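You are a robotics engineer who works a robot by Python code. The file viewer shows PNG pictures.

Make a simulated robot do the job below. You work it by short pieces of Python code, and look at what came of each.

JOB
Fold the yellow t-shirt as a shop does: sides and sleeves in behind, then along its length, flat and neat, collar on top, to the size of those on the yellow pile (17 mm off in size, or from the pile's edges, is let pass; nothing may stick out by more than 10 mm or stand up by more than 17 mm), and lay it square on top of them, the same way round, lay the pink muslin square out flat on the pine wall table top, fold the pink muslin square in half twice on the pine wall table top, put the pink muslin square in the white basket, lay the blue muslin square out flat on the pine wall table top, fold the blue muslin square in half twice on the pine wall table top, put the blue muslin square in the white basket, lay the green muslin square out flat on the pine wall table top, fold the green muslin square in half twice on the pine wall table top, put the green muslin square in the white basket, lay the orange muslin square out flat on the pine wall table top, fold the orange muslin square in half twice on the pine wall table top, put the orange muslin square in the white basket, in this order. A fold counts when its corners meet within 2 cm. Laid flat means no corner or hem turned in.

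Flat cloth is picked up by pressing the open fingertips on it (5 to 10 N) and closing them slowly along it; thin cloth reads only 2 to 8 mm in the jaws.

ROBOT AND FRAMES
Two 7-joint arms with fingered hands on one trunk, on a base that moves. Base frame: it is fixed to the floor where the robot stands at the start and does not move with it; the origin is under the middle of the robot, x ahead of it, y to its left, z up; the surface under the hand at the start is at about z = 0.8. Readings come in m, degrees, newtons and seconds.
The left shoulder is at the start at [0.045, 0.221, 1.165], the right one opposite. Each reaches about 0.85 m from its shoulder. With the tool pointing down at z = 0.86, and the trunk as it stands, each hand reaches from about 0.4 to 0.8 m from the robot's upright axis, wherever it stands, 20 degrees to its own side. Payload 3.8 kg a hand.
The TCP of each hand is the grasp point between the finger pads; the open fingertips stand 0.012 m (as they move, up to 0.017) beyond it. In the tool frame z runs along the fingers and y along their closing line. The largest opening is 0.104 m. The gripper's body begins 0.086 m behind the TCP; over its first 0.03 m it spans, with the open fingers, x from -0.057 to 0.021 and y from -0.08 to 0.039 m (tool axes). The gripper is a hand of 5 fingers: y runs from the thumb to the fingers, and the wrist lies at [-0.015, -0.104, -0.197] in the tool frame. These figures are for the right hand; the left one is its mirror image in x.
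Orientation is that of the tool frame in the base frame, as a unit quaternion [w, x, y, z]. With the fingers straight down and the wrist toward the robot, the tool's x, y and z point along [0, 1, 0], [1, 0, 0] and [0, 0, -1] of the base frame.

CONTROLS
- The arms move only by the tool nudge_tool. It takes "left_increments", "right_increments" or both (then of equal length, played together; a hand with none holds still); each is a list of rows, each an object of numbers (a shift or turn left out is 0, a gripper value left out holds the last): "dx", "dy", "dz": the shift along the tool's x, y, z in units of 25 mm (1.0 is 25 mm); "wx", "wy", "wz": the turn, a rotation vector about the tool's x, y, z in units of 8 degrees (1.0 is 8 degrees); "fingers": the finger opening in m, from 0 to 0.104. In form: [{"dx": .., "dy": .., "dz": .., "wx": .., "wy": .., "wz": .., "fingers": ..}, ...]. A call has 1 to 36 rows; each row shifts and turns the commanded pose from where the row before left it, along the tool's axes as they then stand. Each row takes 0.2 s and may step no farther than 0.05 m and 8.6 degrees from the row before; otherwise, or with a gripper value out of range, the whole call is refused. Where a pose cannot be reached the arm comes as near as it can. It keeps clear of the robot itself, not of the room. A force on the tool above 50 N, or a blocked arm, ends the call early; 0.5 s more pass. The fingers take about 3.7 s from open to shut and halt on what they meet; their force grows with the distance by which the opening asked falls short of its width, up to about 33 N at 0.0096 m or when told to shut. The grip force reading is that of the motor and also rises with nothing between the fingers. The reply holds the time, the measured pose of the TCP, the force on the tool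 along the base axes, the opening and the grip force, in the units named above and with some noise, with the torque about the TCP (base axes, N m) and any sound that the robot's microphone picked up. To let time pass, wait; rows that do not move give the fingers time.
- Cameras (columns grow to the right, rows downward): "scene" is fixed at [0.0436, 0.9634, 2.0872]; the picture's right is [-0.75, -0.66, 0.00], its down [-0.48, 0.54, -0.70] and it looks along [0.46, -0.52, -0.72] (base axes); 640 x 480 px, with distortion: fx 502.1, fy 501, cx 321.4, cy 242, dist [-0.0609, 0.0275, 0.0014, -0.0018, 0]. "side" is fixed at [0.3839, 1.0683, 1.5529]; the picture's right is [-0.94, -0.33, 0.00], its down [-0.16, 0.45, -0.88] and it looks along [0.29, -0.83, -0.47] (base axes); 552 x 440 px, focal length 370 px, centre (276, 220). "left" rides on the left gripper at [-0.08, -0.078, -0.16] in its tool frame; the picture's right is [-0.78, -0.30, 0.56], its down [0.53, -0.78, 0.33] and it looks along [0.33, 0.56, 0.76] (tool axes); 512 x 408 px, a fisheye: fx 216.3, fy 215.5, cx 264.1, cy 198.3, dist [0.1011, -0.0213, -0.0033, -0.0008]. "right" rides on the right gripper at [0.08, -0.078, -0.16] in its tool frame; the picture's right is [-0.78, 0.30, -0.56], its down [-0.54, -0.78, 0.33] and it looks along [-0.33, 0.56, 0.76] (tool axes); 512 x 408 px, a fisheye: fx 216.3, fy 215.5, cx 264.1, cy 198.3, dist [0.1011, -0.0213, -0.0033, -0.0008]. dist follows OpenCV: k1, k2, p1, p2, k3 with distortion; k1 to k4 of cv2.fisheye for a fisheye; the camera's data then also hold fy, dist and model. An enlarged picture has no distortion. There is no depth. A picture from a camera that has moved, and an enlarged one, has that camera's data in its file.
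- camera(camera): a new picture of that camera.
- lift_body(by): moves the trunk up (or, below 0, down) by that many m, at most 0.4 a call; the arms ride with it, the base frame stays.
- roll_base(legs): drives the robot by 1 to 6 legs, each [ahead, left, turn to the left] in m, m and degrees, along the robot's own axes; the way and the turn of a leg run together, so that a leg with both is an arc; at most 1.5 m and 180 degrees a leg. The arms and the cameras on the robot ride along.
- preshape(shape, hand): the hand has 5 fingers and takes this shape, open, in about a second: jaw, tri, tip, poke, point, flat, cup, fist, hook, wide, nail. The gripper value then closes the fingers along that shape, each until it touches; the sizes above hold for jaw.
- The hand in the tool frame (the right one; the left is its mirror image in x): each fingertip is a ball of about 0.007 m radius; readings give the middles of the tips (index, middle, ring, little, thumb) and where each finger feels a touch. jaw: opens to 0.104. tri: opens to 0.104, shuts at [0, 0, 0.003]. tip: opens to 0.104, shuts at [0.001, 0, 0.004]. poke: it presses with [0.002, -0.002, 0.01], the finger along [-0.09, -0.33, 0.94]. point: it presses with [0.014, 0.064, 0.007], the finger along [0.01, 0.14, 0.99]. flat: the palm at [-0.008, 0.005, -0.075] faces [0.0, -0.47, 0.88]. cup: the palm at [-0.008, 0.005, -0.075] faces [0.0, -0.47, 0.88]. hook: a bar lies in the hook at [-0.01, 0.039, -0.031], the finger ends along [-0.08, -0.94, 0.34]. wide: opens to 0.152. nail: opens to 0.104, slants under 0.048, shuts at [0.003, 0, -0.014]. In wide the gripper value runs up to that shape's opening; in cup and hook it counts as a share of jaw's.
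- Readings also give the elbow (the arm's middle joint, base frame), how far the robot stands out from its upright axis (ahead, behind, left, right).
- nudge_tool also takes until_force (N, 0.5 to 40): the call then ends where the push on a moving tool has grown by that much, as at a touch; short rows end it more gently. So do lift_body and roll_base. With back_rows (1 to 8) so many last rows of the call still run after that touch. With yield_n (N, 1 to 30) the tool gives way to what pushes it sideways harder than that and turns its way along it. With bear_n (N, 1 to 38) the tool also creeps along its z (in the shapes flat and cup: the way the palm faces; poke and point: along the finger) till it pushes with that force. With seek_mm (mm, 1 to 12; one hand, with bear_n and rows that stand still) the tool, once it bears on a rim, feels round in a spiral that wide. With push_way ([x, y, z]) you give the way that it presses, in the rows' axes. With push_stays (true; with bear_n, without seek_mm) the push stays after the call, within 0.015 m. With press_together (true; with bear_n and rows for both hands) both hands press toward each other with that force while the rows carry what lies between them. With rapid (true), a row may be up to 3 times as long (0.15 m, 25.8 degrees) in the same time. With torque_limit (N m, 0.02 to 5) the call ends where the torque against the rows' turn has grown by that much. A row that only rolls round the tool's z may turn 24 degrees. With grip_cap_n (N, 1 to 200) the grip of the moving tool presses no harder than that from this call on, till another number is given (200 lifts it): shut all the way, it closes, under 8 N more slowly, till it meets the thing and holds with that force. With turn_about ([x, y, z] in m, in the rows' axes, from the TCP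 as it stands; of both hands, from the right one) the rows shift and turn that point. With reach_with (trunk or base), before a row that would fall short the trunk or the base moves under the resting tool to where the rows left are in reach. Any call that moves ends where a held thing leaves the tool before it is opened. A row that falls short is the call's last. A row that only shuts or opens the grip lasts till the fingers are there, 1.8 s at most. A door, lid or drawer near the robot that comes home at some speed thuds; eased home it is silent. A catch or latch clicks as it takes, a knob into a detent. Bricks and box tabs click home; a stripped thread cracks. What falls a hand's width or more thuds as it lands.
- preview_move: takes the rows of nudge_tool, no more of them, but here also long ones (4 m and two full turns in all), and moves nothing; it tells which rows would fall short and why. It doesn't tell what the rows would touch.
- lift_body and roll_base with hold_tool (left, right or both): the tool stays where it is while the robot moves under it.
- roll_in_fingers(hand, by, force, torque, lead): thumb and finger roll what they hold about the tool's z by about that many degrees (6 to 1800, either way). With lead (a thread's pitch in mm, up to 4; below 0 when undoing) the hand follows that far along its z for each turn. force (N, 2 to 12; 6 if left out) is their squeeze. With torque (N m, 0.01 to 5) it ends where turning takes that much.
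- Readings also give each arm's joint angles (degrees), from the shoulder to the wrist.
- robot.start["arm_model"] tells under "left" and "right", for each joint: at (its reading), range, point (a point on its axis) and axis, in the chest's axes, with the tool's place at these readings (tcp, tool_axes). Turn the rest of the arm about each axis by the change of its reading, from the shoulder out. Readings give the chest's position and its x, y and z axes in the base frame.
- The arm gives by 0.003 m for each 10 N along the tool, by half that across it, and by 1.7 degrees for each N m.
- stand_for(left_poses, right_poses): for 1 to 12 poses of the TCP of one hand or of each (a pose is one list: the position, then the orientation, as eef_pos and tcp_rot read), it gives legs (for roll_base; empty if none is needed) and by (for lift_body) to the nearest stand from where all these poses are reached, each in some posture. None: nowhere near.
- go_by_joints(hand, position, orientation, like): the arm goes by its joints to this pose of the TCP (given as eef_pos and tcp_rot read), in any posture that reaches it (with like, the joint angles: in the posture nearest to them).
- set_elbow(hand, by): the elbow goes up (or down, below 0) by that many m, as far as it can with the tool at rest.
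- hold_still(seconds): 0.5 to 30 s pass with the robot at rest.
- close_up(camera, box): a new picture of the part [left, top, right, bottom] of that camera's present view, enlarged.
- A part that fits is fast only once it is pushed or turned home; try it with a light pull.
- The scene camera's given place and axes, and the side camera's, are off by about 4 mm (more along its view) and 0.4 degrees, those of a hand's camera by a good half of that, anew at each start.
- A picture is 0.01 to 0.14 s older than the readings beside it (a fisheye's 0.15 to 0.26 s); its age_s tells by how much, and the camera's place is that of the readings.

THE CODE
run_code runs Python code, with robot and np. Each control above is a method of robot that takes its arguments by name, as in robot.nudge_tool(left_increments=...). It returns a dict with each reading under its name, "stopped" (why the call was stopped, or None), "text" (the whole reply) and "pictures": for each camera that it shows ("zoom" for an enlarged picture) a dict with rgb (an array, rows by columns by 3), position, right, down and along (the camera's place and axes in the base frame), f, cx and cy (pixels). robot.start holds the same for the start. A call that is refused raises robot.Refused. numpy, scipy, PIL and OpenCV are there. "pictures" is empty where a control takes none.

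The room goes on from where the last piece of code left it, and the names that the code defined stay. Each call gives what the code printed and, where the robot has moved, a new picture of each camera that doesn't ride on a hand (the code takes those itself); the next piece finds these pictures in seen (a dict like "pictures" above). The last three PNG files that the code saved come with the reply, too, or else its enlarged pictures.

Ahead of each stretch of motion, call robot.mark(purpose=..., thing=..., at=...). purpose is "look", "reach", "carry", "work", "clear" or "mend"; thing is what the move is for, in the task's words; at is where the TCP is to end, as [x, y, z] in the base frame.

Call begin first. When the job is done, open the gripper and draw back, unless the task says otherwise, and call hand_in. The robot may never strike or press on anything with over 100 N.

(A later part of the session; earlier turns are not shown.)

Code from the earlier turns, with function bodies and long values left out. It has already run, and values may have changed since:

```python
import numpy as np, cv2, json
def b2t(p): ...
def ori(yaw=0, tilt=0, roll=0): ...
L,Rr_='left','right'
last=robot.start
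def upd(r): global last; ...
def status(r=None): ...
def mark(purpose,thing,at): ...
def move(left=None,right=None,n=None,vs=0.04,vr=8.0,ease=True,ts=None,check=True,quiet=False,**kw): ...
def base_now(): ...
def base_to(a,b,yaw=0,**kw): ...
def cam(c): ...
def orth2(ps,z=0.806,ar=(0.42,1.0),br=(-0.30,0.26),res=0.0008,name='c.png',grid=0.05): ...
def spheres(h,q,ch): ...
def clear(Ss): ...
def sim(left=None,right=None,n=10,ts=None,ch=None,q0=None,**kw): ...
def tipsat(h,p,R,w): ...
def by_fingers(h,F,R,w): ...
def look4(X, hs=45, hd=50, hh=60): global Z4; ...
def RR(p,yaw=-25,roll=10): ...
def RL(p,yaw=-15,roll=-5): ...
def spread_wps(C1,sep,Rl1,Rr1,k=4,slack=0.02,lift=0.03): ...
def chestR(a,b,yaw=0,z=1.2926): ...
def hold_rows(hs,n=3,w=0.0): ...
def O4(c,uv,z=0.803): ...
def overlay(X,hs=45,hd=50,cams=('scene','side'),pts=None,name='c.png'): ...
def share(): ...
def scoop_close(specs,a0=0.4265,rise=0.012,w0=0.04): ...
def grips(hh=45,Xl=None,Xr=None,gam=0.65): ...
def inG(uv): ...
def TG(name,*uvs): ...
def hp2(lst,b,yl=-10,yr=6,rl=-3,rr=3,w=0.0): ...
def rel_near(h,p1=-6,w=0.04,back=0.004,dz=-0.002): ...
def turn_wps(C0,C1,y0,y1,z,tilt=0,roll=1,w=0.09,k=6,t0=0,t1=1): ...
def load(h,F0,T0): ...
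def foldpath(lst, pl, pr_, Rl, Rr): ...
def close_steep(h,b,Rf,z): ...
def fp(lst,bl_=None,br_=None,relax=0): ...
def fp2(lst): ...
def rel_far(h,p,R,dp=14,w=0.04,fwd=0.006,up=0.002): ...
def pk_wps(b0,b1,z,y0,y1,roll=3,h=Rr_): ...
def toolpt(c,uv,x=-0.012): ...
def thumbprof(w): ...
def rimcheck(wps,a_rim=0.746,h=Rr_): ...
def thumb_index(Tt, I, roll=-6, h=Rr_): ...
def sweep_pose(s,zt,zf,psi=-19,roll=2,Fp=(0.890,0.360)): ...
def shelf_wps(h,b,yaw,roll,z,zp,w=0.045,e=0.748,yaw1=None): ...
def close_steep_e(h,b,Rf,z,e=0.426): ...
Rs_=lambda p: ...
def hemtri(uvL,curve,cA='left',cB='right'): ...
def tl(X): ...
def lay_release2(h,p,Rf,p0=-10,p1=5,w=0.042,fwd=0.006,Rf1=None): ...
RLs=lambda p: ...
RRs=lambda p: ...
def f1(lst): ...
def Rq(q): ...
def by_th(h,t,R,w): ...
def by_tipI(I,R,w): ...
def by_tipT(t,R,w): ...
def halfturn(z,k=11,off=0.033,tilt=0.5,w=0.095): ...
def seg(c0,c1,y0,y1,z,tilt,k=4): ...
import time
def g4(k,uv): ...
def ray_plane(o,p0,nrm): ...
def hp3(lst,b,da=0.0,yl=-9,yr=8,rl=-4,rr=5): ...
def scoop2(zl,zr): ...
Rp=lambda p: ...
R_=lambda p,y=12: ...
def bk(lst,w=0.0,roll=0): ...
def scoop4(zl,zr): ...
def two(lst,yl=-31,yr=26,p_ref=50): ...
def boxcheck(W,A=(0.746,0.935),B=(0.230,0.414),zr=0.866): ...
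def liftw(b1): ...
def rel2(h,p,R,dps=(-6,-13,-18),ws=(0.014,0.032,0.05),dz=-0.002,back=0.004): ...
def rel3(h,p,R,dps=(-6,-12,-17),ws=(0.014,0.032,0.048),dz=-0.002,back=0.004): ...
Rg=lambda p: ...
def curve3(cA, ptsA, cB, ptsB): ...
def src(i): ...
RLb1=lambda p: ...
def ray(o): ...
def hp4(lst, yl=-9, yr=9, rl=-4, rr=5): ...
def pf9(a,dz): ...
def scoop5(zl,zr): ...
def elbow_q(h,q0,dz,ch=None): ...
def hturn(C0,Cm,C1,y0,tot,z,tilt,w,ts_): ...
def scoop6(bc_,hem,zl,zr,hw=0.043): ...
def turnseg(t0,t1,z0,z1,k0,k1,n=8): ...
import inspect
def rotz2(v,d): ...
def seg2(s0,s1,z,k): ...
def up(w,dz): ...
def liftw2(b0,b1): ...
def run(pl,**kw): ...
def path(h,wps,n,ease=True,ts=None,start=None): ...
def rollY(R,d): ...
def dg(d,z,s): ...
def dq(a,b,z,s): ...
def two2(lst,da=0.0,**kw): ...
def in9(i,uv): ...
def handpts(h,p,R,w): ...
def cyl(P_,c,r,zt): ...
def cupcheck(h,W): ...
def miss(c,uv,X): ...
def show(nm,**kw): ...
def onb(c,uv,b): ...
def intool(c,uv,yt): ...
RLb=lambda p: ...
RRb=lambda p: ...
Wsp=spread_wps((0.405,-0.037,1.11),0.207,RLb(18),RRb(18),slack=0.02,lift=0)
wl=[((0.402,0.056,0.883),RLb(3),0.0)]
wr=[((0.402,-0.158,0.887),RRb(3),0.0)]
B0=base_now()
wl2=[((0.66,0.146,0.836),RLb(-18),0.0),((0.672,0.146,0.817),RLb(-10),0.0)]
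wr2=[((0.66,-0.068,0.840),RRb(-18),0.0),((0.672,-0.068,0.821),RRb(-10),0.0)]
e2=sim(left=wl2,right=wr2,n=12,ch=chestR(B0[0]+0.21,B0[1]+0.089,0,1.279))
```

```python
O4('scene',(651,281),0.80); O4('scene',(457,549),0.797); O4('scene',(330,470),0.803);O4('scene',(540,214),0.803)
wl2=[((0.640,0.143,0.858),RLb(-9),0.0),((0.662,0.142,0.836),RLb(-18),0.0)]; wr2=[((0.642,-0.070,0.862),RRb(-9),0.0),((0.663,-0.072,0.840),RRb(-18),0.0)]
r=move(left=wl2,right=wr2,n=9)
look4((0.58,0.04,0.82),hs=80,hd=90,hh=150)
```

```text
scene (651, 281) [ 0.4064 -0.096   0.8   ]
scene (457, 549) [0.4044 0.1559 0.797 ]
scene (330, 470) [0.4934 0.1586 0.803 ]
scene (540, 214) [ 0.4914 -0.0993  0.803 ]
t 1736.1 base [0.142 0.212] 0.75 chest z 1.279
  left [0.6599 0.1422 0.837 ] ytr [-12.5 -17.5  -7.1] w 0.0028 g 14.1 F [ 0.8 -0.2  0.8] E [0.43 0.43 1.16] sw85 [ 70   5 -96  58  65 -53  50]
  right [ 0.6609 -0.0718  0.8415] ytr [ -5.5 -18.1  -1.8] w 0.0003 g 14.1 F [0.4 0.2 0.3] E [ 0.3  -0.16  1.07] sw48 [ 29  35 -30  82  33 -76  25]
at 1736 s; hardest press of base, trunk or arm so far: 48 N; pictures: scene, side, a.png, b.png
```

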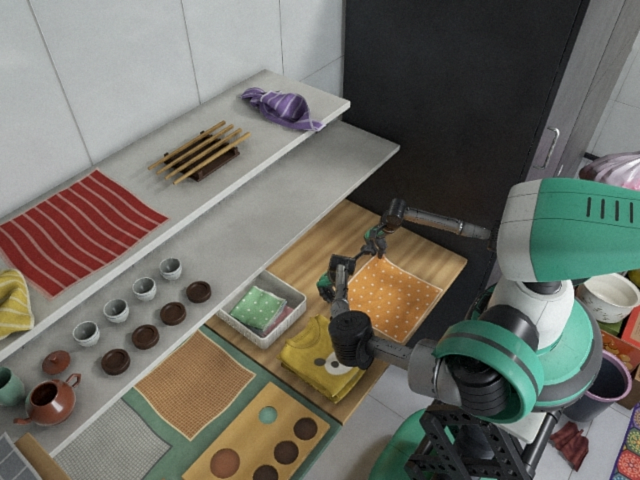

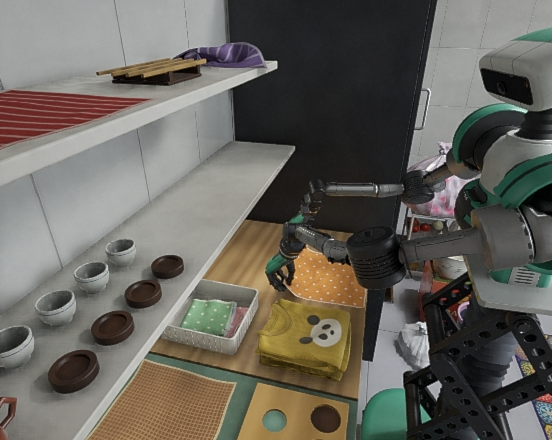

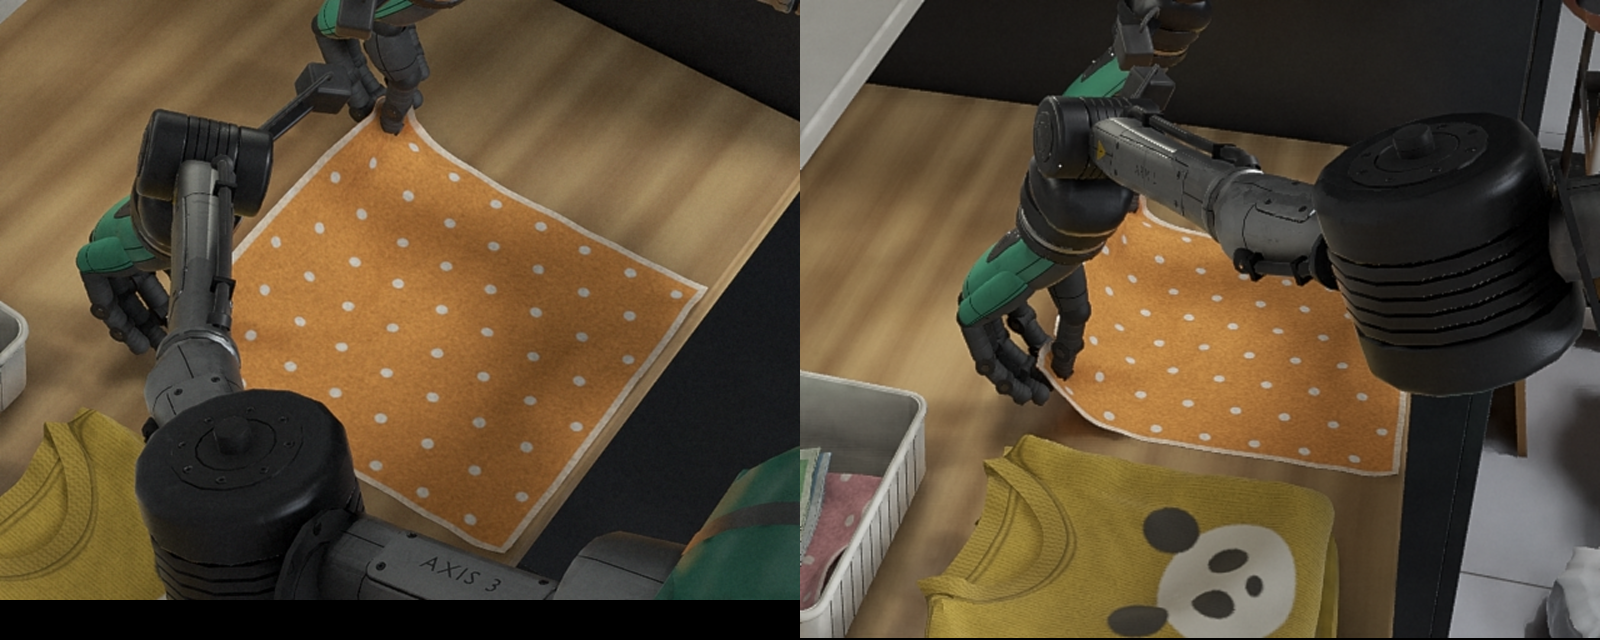

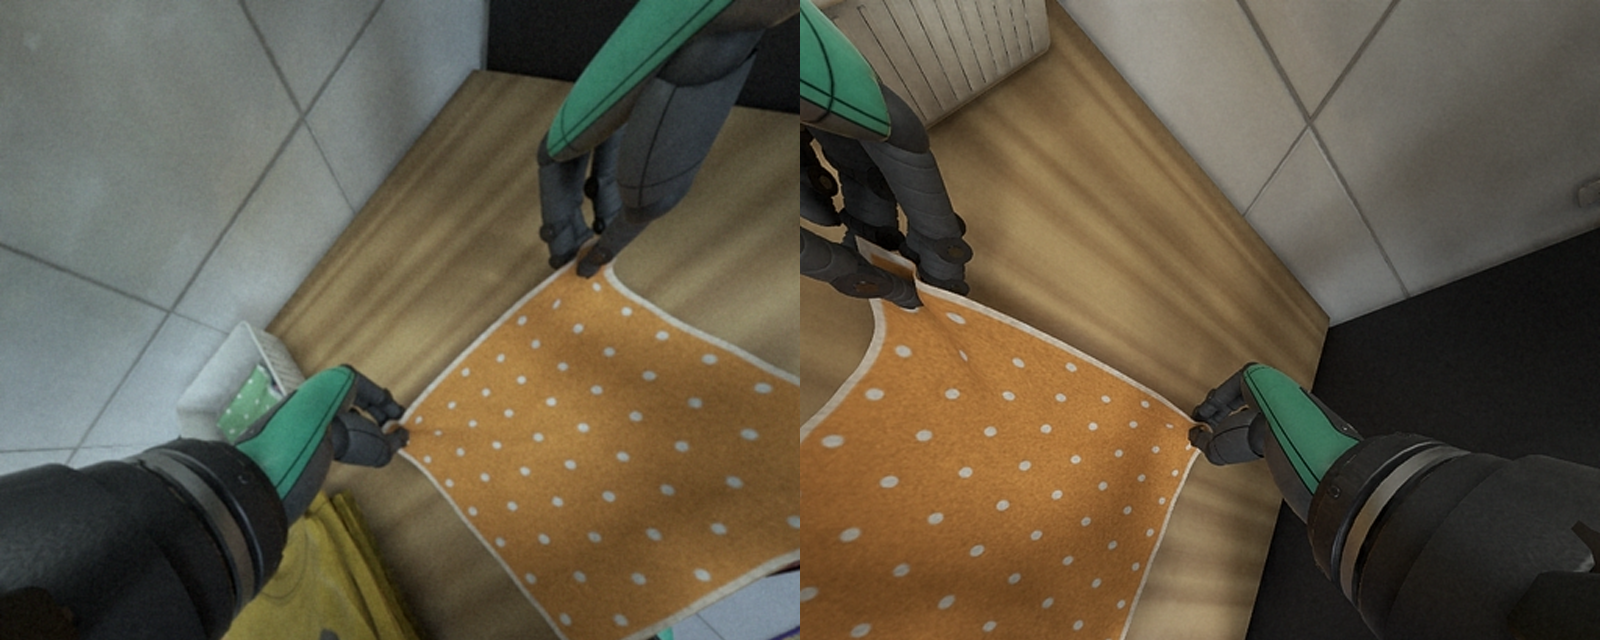

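```python
NR_=O4('scene',(708,289),0.802); NL_=O4('scene',(504,553),0.802); O4('side',(1397,475),0.802); O4('scene',(620,410),0.802)
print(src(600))
pL=(0.6795,0.141,0.819); pR=(0.6785,-0.072,0.821)
RLb1=lambda p: RL(p,-14,-1)
wl=[(pL,RLb(-10),0.0)]+lay_release2(L,pL,RLb,Rf1=RLb1); wr=[(pR,RRb(-10),0.0)]+lay_release2(Rr_,pR,RRb)
e2=sim(left=wl,right=wr,n=16); print({k:v for k,v in e2[2].items() if v[0]<0.04})
for h,w in ((L,wl),(Rr_,wr)): print(tipsat(h,*w[0]).tolist(),tipsat(h,*w[-1]).tolist())
```

```text
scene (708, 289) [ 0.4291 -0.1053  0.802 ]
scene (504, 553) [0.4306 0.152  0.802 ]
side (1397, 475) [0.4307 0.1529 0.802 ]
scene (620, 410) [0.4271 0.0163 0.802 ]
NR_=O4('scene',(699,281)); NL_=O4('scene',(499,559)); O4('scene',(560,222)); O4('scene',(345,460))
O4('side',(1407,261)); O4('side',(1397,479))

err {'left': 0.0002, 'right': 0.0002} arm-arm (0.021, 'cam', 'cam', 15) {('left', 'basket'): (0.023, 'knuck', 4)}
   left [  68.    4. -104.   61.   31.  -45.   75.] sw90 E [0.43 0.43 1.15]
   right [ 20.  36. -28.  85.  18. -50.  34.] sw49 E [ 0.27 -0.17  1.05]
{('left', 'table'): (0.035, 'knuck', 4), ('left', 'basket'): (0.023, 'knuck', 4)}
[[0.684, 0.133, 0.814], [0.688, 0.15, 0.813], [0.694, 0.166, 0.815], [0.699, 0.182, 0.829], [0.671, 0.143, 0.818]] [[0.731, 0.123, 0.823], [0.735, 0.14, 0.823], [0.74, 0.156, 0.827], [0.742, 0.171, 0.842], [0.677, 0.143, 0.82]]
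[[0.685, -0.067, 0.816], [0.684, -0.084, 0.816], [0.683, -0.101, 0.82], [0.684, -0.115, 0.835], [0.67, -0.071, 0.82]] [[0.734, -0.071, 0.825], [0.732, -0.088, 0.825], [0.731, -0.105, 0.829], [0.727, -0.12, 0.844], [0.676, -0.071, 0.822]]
at 1736 s; hardest press of base, trunk or arm so far: 48 N; pictures: none, as the robot has not moved
```

```python
pL=(0.6755,0.141,0.819); pR=(0.6765,-0.072,0.821)
wl=[(pL,RLb(-10),0.0)]+lay_release2(L,pL,RLb,Rf1=RLb1); wr=[(pR,RRb(-10),0.0)]+lay_release2(Rr_,pR,RRb)
mark('work','orange muslin square',pL)
r=move(left=wl,right=wr,n=15,ease=False,ts=[6/15,9/15,12/15,1])
time.sleep(0.4)
look4((0.60,0.03,0.81),hs=80,hd=90,hh=150)
```

```text
t 1739.5 base [0.142 0.212] 0.75 chest z 1.279
  left [0.7012 0.1345 0.8247] ytr [-14.3   4.9   0.1] w 0.0399 g 0.1 F [0.3 0.3 0.9] E [0.43 0.43 1.16] sw92 [  69    4 -106   62   31  -45   77]
  right [ 0.7031 -0.0744  0.8265] ytr [-6.3  5.2  0.4] w 0.0403 g 0.1 F [ 0.6 -0.   0.1] E [ 0.27 -0.17  1.05] sw48 [ 19  36 -27  86  17 -50  34]
at 1740 s; hardest press of base, trunk or arm so far: 48 N; pictures: scene, side, a.png, b.png
```

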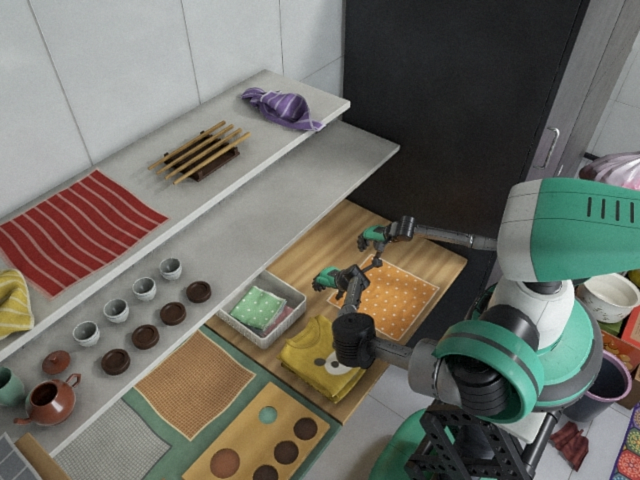

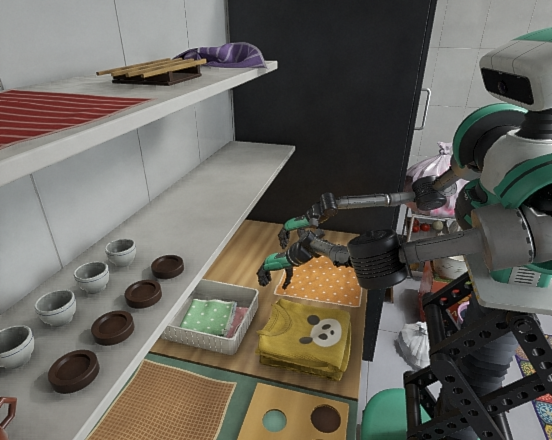

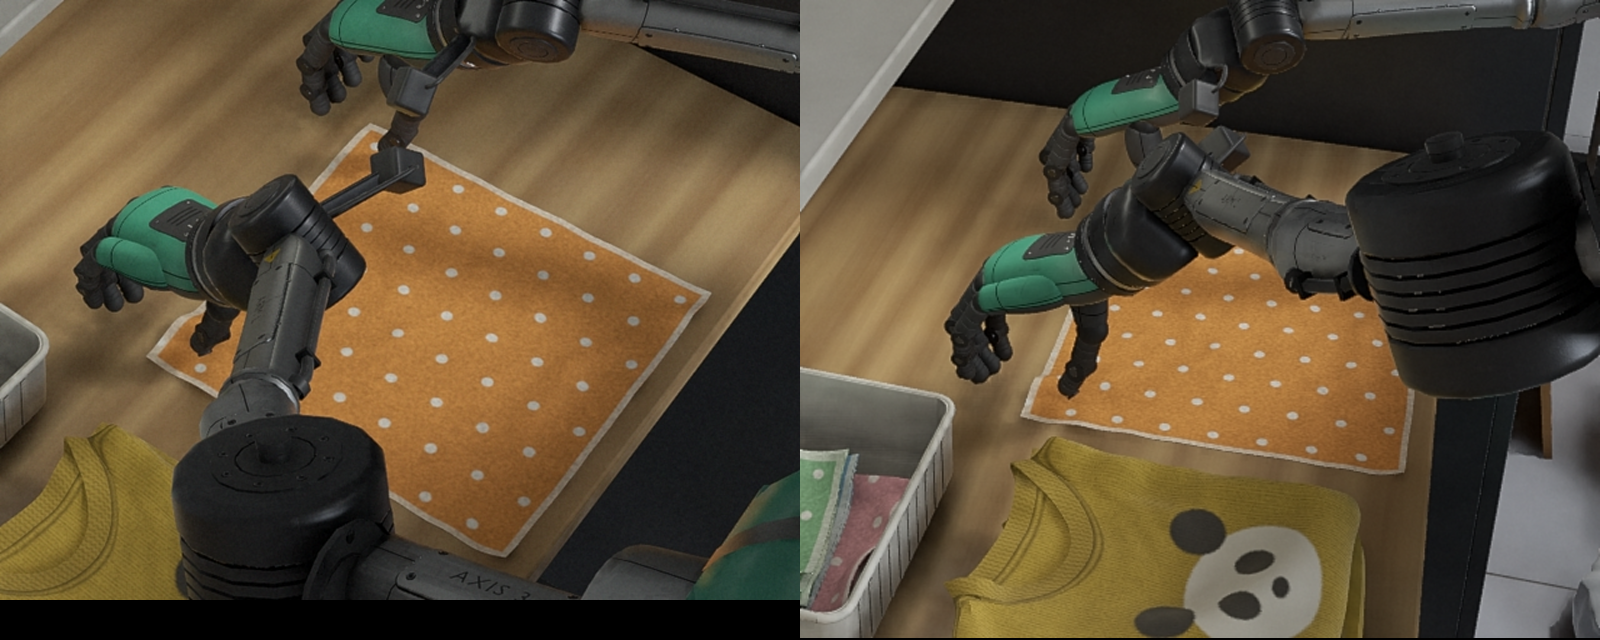

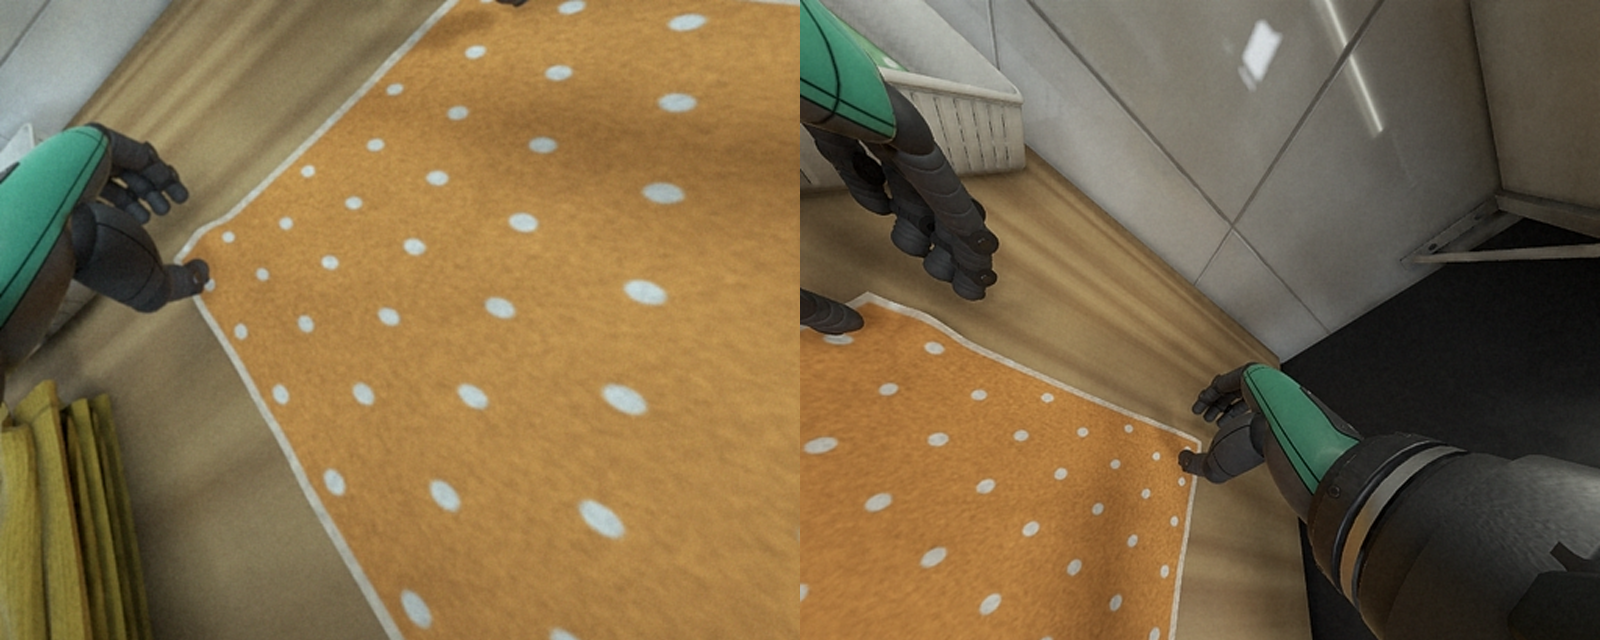

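```python
NR_=O4('scene',(712,293),0.802); NL_=O4('scene',(506,558),0.802); FR_=O4('scene',(371,123),0.802); FL_=O4('scene',(147,356),0.802)
O4('side',(1404,473),0.802); O4('side',(1020,416),0.802)
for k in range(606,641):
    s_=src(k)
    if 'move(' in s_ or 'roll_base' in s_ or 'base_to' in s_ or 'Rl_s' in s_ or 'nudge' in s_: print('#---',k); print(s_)
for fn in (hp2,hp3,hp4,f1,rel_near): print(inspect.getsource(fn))
```

```text
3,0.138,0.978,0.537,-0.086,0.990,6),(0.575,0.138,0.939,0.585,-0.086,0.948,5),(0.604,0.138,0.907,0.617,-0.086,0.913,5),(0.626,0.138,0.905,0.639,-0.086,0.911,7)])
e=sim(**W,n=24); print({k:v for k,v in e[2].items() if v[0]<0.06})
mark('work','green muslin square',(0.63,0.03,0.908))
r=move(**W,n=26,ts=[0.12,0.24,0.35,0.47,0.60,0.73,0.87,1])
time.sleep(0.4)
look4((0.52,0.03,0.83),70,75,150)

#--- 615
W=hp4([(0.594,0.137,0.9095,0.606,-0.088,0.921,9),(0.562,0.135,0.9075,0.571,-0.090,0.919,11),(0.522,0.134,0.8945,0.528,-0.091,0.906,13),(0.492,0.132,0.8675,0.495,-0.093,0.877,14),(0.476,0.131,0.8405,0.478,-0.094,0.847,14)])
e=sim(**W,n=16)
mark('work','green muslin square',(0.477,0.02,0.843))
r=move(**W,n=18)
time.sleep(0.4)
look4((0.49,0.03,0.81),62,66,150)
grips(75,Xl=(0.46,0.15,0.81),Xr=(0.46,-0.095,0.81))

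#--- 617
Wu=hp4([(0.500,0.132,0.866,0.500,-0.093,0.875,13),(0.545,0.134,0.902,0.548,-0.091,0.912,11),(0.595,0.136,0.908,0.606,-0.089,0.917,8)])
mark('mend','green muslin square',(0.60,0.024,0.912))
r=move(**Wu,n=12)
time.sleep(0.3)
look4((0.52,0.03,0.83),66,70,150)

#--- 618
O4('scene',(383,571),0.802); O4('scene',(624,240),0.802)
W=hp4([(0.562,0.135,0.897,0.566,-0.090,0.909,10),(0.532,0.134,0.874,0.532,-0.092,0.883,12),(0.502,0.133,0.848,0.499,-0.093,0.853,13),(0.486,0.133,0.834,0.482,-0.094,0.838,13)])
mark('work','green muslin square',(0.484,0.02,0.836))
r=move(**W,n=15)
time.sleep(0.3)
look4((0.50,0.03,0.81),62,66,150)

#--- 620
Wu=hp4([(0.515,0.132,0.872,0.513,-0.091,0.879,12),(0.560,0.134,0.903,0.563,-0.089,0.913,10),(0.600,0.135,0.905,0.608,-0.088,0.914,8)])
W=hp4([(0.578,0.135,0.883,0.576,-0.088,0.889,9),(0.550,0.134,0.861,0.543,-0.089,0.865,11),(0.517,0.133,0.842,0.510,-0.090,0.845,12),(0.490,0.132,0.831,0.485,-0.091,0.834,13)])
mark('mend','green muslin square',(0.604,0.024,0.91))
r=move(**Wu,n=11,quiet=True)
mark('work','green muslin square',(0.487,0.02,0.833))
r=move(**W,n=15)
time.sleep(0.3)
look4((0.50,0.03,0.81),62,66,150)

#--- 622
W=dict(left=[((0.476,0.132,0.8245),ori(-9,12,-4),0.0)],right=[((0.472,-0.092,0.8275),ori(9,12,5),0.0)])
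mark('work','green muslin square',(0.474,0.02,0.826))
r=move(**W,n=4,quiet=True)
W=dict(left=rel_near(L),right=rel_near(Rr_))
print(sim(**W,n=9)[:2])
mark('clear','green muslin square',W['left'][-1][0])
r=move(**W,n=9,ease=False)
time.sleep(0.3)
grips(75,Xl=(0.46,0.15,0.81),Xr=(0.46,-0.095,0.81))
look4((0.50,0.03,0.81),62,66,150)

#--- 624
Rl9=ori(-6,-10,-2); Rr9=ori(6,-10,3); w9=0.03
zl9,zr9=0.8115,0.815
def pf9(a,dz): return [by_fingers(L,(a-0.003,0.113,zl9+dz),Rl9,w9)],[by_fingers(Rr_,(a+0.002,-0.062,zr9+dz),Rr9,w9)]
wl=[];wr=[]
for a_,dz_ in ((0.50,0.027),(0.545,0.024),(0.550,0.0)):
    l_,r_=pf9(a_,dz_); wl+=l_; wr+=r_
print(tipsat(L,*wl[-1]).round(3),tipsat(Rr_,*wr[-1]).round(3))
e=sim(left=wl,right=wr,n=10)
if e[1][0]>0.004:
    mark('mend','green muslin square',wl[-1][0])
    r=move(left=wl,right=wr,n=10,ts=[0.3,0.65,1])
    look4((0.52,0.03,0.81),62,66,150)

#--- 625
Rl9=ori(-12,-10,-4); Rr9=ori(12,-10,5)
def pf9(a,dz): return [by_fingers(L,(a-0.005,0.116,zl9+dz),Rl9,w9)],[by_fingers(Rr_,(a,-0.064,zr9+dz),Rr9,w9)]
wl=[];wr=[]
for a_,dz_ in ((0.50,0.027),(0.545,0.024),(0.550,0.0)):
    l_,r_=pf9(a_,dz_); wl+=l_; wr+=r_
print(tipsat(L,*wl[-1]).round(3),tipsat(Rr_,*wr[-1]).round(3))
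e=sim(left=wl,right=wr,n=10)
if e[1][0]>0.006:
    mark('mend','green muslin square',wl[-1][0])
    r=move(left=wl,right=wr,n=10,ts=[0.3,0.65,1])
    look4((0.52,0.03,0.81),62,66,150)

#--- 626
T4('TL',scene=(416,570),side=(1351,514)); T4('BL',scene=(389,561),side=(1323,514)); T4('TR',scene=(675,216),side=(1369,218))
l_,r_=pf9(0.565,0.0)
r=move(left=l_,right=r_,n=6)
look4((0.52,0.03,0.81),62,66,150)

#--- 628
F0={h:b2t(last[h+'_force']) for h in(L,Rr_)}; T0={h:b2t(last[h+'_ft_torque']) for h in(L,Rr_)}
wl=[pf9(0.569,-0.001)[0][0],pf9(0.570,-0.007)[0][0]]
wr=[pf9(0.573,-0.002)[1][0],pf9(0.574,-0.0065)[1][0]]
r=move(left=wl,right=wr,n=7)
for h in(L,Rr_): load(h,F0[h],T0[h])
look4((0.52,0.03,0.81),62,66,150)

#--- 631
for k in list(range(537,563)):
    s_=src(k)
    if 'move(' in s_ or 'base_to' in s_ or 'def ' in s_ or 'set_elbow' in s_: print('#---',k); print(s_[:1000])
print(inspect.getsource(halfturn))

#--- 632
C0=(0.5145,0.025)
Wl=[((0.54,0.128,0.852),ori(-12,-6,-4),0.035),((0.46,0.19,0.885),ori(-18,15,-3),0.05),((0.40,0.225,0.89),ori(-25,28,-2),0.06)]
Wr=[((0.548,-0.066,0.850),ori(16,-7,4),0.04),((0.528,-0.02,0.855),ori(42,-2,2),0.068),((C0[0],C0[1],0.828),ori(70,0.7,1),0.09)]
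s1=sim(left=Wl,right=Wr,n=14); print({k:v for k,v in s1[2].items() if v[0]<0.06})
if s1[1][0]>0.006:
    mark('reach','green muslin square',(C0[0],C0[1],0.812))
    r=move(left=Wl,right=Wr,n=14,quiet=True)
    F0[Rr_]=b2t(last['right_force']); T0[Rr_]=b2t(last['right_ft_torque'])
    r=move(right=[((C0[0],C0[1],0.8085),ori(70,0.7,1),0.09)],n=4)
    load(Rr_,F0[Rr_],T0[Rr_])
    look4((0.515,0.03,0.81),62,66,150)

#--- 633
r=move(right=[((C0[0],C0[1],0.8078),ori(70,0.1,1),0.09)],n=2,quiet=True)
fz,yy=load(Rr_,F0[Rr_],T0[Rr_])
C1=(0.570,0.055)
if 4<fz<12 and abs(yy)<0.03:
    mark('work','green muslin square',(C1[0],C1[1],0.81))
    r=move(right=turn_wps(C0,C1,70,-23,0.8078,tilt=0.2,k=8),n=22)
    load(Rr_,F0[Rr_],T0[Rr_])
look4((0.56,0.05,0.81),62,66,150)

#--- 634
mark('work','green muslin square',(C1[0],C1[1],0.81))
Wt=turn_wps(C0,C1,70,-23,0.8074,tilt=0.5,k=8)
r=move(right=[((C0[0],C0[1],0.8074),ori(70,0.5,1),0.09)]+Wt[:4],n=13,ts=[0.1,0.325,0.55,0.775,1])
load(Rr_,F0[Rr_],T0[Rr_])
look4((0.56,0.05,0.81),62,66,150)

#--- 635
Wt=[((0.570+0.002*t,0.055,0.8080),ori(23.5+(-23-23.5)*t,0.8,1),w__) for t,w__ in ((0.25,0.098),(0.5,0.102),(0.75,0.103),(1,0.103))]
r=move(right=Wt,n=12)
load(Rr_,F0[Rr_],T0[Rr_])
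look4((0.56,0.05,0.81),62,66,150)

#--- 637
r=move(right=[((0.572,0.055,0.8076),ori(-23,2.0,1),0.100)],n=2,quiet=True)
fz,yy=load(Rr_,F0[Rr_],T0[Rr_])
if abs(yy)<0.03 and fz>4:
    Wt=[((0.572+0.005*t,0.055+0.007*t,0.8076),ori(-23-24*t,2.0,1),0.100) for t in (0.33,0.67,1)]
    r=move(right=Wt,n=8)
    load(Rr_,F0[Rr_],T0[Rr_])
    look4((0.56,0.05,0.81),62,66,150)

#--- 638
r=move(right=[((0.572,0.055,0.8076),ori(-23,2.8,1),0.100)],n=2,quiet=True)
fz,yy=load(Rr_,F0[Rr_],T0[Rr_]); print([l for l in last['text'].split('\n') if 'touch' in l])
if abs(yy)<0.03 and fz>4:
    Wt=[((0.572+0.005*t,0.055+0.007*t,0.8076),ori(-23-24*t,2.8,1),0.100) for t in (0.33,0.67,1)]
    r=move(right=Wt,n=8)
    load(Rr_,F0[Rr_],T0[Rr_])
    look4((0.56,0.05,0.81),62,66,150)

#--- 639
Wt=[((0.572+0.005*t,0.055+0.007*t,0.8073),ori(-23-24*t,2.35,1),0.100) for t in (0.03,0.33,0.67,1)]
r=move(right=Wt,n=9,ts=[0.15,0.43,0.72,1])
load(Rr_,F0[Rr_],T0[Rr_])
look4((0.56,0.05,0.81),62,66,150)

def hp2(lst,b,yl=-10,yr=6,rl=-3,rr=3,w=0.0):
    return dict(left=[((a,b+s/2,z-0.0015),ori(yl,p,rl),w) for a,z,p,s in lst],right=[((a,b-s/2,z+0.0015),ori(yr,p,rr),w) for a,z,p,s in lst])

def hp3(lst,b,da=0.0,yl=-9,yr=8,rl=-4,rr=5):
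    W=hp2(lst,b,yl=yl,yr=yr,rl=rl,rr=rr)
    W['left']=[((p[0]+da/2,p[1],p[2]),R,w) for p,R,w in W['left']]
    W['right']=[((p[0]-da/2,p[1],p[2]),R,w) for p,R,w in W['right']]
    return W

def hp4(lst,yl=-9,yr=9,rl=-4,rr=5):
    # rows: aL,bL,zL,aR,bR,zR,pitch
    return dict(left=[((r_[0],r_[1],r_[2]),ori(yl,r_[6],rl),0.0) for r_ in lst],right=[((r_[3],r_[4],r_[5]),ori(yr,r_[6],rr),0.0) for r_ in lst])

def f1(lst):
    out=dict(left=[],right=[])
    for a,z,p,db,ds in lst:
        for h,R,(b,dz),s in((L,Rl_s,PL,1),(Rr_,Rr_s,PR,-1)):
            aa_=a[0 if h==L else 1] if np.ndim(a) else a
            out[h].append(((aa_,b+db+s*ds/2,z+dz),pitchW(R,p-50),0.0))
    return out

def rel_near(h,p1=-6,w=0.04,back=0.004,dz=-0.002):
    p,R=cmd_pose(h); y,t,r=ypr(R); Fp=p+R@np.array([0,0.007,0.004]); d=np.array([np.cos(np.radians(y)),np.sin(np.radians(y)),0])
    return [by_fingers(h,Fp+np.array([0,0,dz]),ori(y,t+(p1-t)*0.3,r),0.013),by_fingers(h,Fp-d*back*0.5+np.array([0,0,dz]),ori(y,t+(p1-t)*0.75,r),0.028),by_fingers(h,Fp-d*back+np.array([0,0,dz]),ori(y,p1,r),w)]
at 1740 s; hardest press of base, trunk or arm so far: 48 N; pictures: none, as the robot has not moved
```

```python
YL,YR=-10,14
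bL,bR=0.1266,-0.081; aL,aR=0.472,0.470
B0=base_now()[:2]; B1=np.array([-0.05,0.128]); dB=np.array([*(B0-B1),0])
preL=by_fingers(L,(aL,bL,0.8035+0.115),RLs(44),0.068); preR=by_fingers(Rr_,(aR,bR,0.8075+0.115),RRs(44),0.064)
wl=[((0.70,0.137,0.862),ori(-12,12,-2),0.046),(preL[0]+dB,preL[1],preL[2])]; wr=[((0.695,-0.071,0.864),ori(-2,12,1),0.046),(preR[0]+dB,preR[1],preR[2])]
print(wl[-1][0],wr[-1][0])
e=sim(left=wl,right=wr,n=10,ts=[0.35,1]); print({k:v for k,v in e[2].items() if v[0]<0.05})
for t in (0.25,0.5,0.75,1.0):
    ch=chestR(*(B0+(B1-B0)*t),0,1.279); print(t,{k:v for k,v in clear(spheres(Rr_,e[3][Rr_],ch)).items() if v[0]<0.06})
if e[1][0]>0.004:
    mark('clear','orange muslin square',wl[-1][0])
    r=move(left=wl,right=wr,n=10,ts=[0.35,1],quiet=True)
    mark('reach','orange muslin square',by_fingers(L,(aL,bL,0.8035),RLs(44),0.068)[0])
    r=base_to(*B1,0)
    orth2([cam('scene')],0.803,(0.40,0.74),(-0.15,0.20),0.0005,grid=0.02)
```

```text
[0.6316 0.2156 0.8929] [ 0.6313 -0.003   0.8983]
err {'left': 0, 'right': 0} arm-arm (0.022, 'cam', 'cam', 0) {('left', 'pile'): (0.03, 'flange', 9)}
   left [  61.   28. -113.  100.  -36.  -74.  119.] sw87 E [0.39 0.55 1.13]
   right [-16.  30.  -8. 108.  -9.  -4.  38.] sw41 E [ 0.12 -0.15  1.03]
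{('left', 'basket'): (0.036, 'knuck', 0), ('left', 'pile'): (0.03, 'flange', 9)}
0.25 {}
0.5 {}
0.75 {}
1.0 {}
t 1744.3 base [-0.054  0.132] -0.05 chest z 1.278
  left [0.431  0.1274 0.8937] ytr [-10.6  44.1  -1.8] w 0.0675 g 0.1 F [-0.7  0.3  1. ] E [0.19 0.46 1.13] sw88 [  62   28 -113  101  -35  -75  118]
  right [ 0.4276 -0.0918  0.8991] ytr [13.6 44.1  3. ] w 0.0633 g 0.0 F [ 0.4 -0.4  0.2] E [-0.09 -0.24  1.03] sw41 [-16  31  -8 108  -8  -4  37]
at 1744 s; hardest press of base, trunk or arm so far: 48 N; pictures: scene, side, c.png
```

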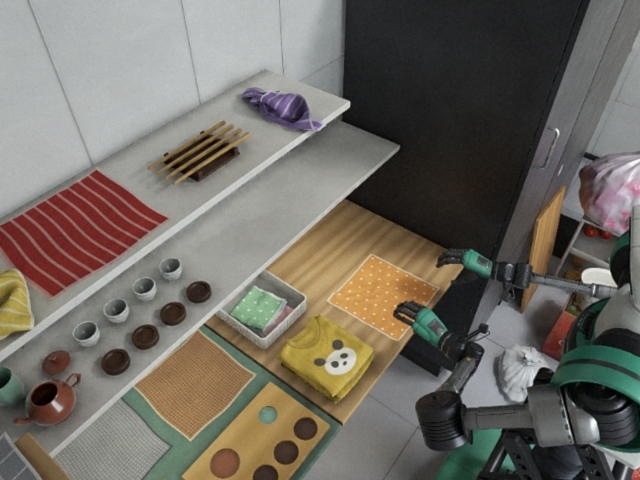

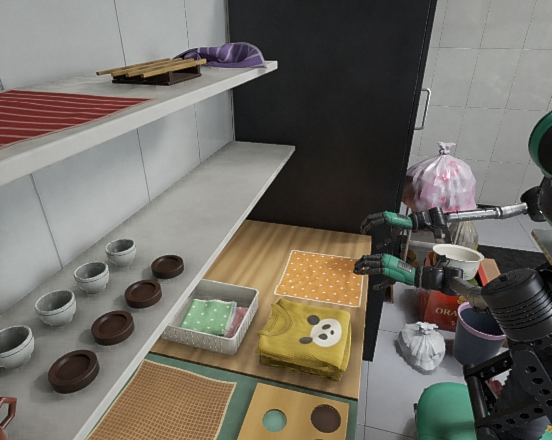

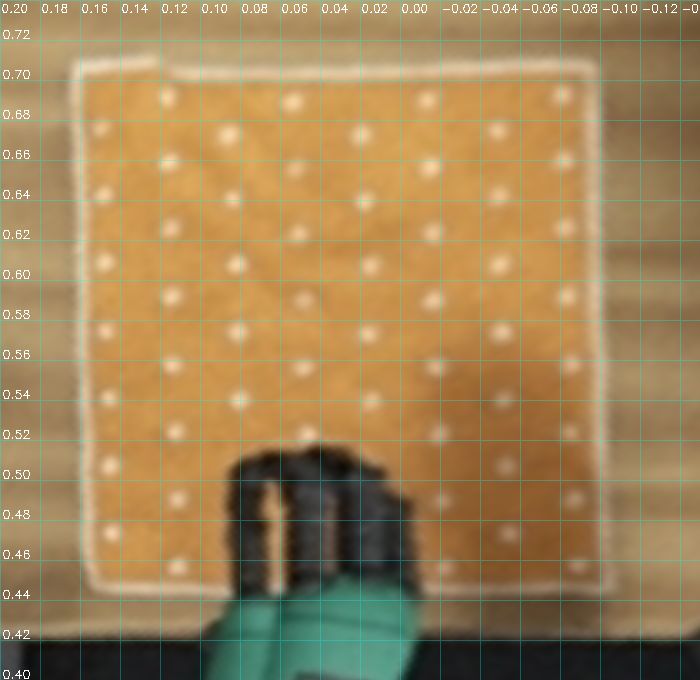

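```python
zL,zR=0.8024,0.8068
wl=[by_fingers(L,(aL,bL,zL+0.012),RLs(42),0.078),by_fingers(L,(aL,bL,zL),RLs(42),0.078)]
wr=[by_fingers(Rr_,(aR,bR,zR+0.012),RRs(42),0.078),by_fingers(Rr_,(aR,bR,zR),RRs(42),0.078)]
wl2=[by_fingers(L,(0.450,bL,0.8025),RLs(51),0.05),by_fingers(L,(0.433,bL,0.8029),RLs(58),0.03)]
wr2=[by_fingers(Rr_,(0.449,bR,zR),RRs(51),0.05),by_fingers(Rr_,(0.433,bR,zR+0.0003),RRs(58),0.03)]
Wl3=close_steep(L,bL,RLs,0.8033); Wr3=close_steep(Rr_,bR,RRs,0.8078)
print(tipsat(L,*wl[1])[[0,4]],tipsat(Rr_,*wr[1])[[0,4]])
e=sim(left=wl,right=wr,n=9); print({k:v for k,v in e[2].items() if v[0]<0.06})
e2=sim(left=wl2+Wl3,right=wr2+Wr3,n=22,q0=e[3]); print({k:v for k,v in e2[2].items() if v[0]<0.06})
```

```text
[[0.471 0.121 0.803]
 [0.402 0.137 0.742]] [[ 0.469 -0.075  0.807]
 [ 0.401 -0.095  0.746]]
err {'left': 0, 'right': 0} arm-arm (0.088, 'cam', 'cam', 0) {('left', 'table'): (0.002, 'knuck', 8)}
   left [  51.   18. -116.   74.  -42.  -68.  133.] sw90 E [0.17 0.41 1.08]
   right [ -8.  21. -11.  82. -12.  12.  32.] sw34 E [-0.06 -0.19  1.  ]
{('left', 'table'): (0.002, 'knuck', 8), ('right', 'table'): (0.006, 'knuck', 8)}
err {'left': 0.0001, 'right': 0.0002} arm-arm (0.08, 'cam', 'cam', 21) {('left', 'table'): (0.003, 'knuck', 0)}
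   left [  51.   19. -117.   81.  -48.  -78.  132.] sw88 E [0.17 0.42 1.08]
   right [-15.  17.  -6.  89. -12.  18.  29.] sw28 E [-0.09 -0.17  1.  ]
{('left', 'table'): (0.003, 'knuck', 0), ('right', 'table'): (0.006, 'knuck', 0)}
at 1744 s; hardest press of base, trunk or arm so far: 48 N; pictures: none, as the robot has not moved
```

```python
F0={h:b2t(last[h+'_force']) for h in(L,Rr_)}; T0={h:b2t(last[h+'_ft_torque']) for h in(L,Rr_)}
r=move(left=wl,right=wr,n=9,ts=[0.72,1])
for h in(L,Rr_): load(h,F0[h],T0[h])
grips(45,np.array((aL-0.01,bL,0.803)),np.array((aR-0.01,bR,0.803)))
```

```text
t 1746.6 base [-0.054  0.132] -0.05 chest z 1.278
  left [0.436  0.1326 0.7757] ytr [-9.7 42.3 -2. ] w 0.0798 g 0.0 F [-0.8  0.6  4.3] E [0.17 0.41 1.08] sw89 [  51   18 -116   75  -42  -69  132]
  right [ 0.4351 -0.0879  0.781 ] ytr [14.2 42.2  2.9] w 0.0794 g 0.0 F [-0.5 -0.9  4. ] E [-0.06 -0.19  1.  ] sw34 [ -8  21 -12  82 -12  12  32]
left Fz 3.3 load at tool x,y [0.004 0.036]
right Fz 3.8 load at tool x,y [-0.008  0.035]
at 1747 s; hardest press of base, trunk or arm so far: 48 N; pictures: scene, side, c.png
```

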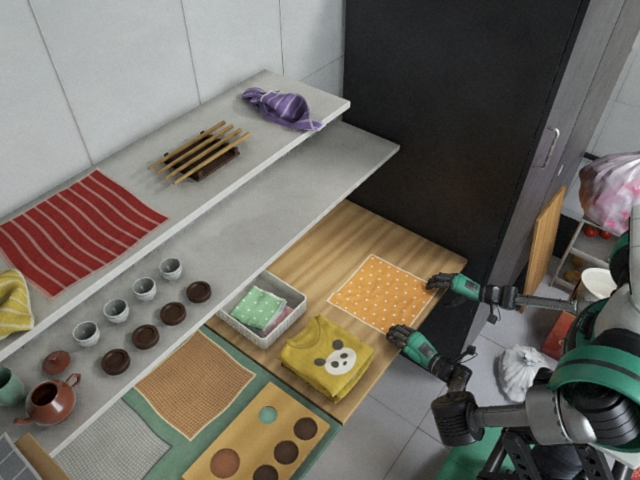

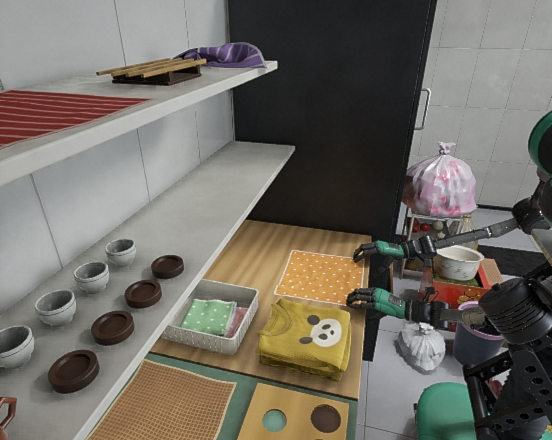

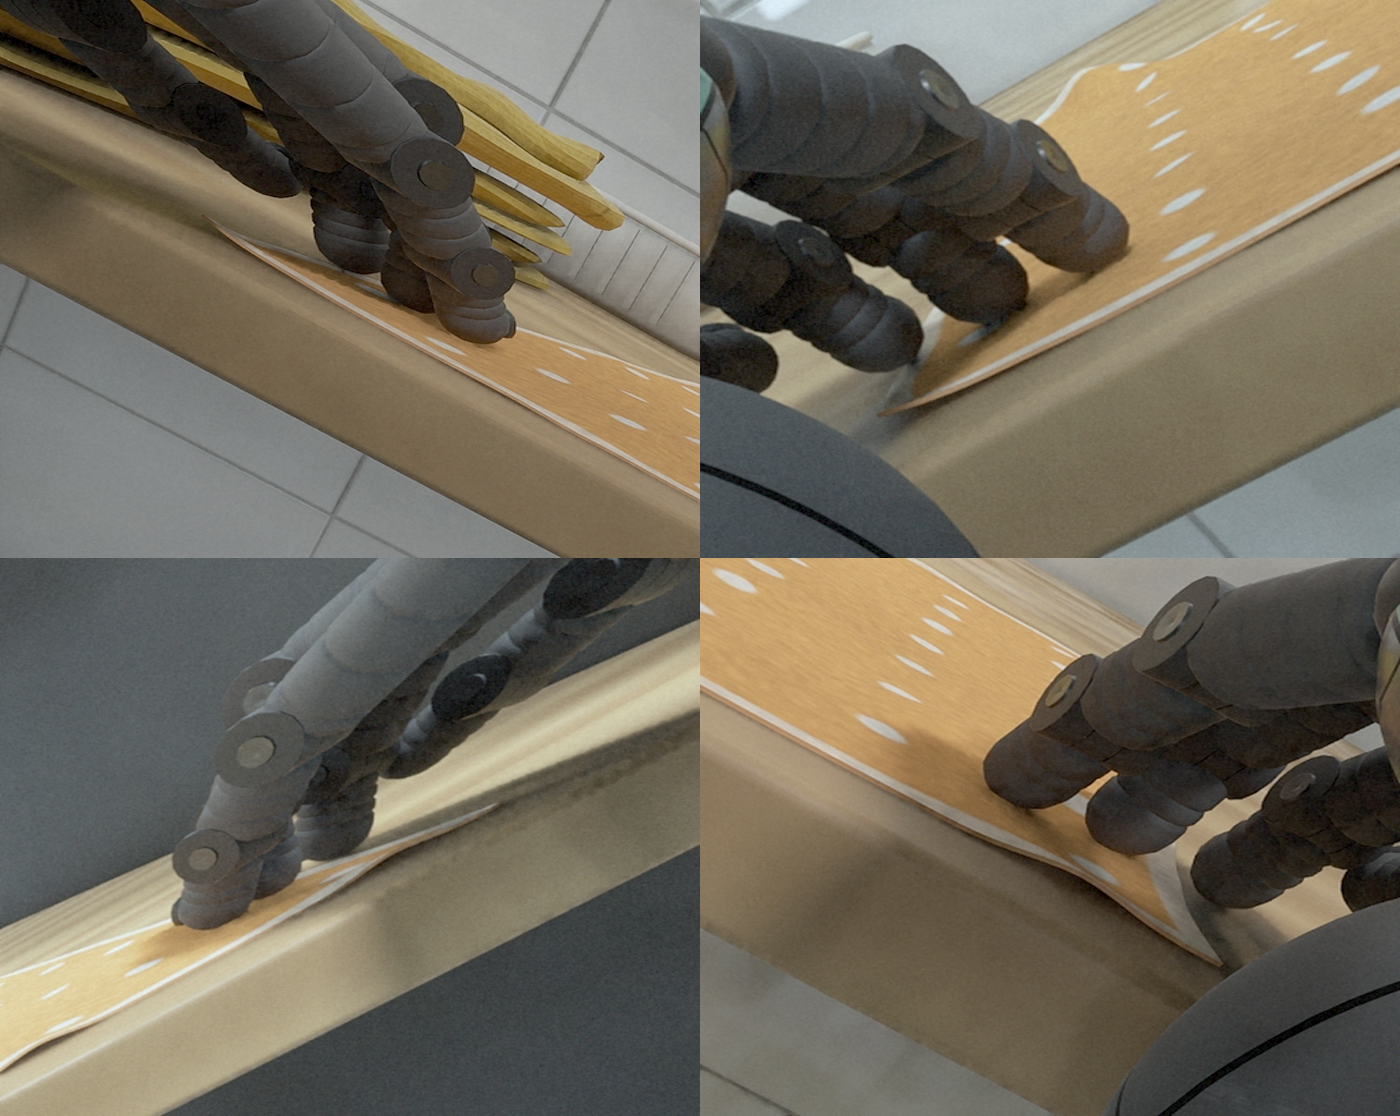

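```python
wl=[by_fingers(L,(aL-0.002,bL,0.8022),RLs(42.5),0.076)]+wl2; wr=[by_fingers(Rr_,(aR-0.002,bR,zR),RRs(42.5),0.076)]+wr2
mark('work','orange muslin square',wl[-1][0])
r=move(left=wl,right=wr,n=12,ts=[0.1,0.58,1])
for h in(L,Rr_): load(h,F0[h],T0[h])
grips(50,Xl=(0.425,0.13,0.8),Xr=(0.425,-0.085,0.8))
```

```text
t 1749.8 base [-0.054  0.132] -0.05 chest z 1.279
  left [0.4186 0.128  0.7884] ytr [-10.5  57.6  -1.9] w 0.0304 g 0.1 F [-1.   0.2  4.5] E [0.16 0.39 1.06] sw89 [  46   13 -120   65  -56  -82  141]
  right [ 0.4183 -0.084   0.7918] ytr [14.  58.1  3.1] w 0.0301 g 0.0 F [-0.2 -0.5  4.7] E [-0.07 -0.15  0.99] sw23 [-10  12  -4  73 -11  36  23]
left Fz 3.5 load at tool x,y [ 0.011 -0.002]
right Fz 4.5 load at tool x,y [-0.013  0.017]
at 1750 s; hardest press of base, trunk or arm so far: 48 N; pictures: scene, side, c.png
```

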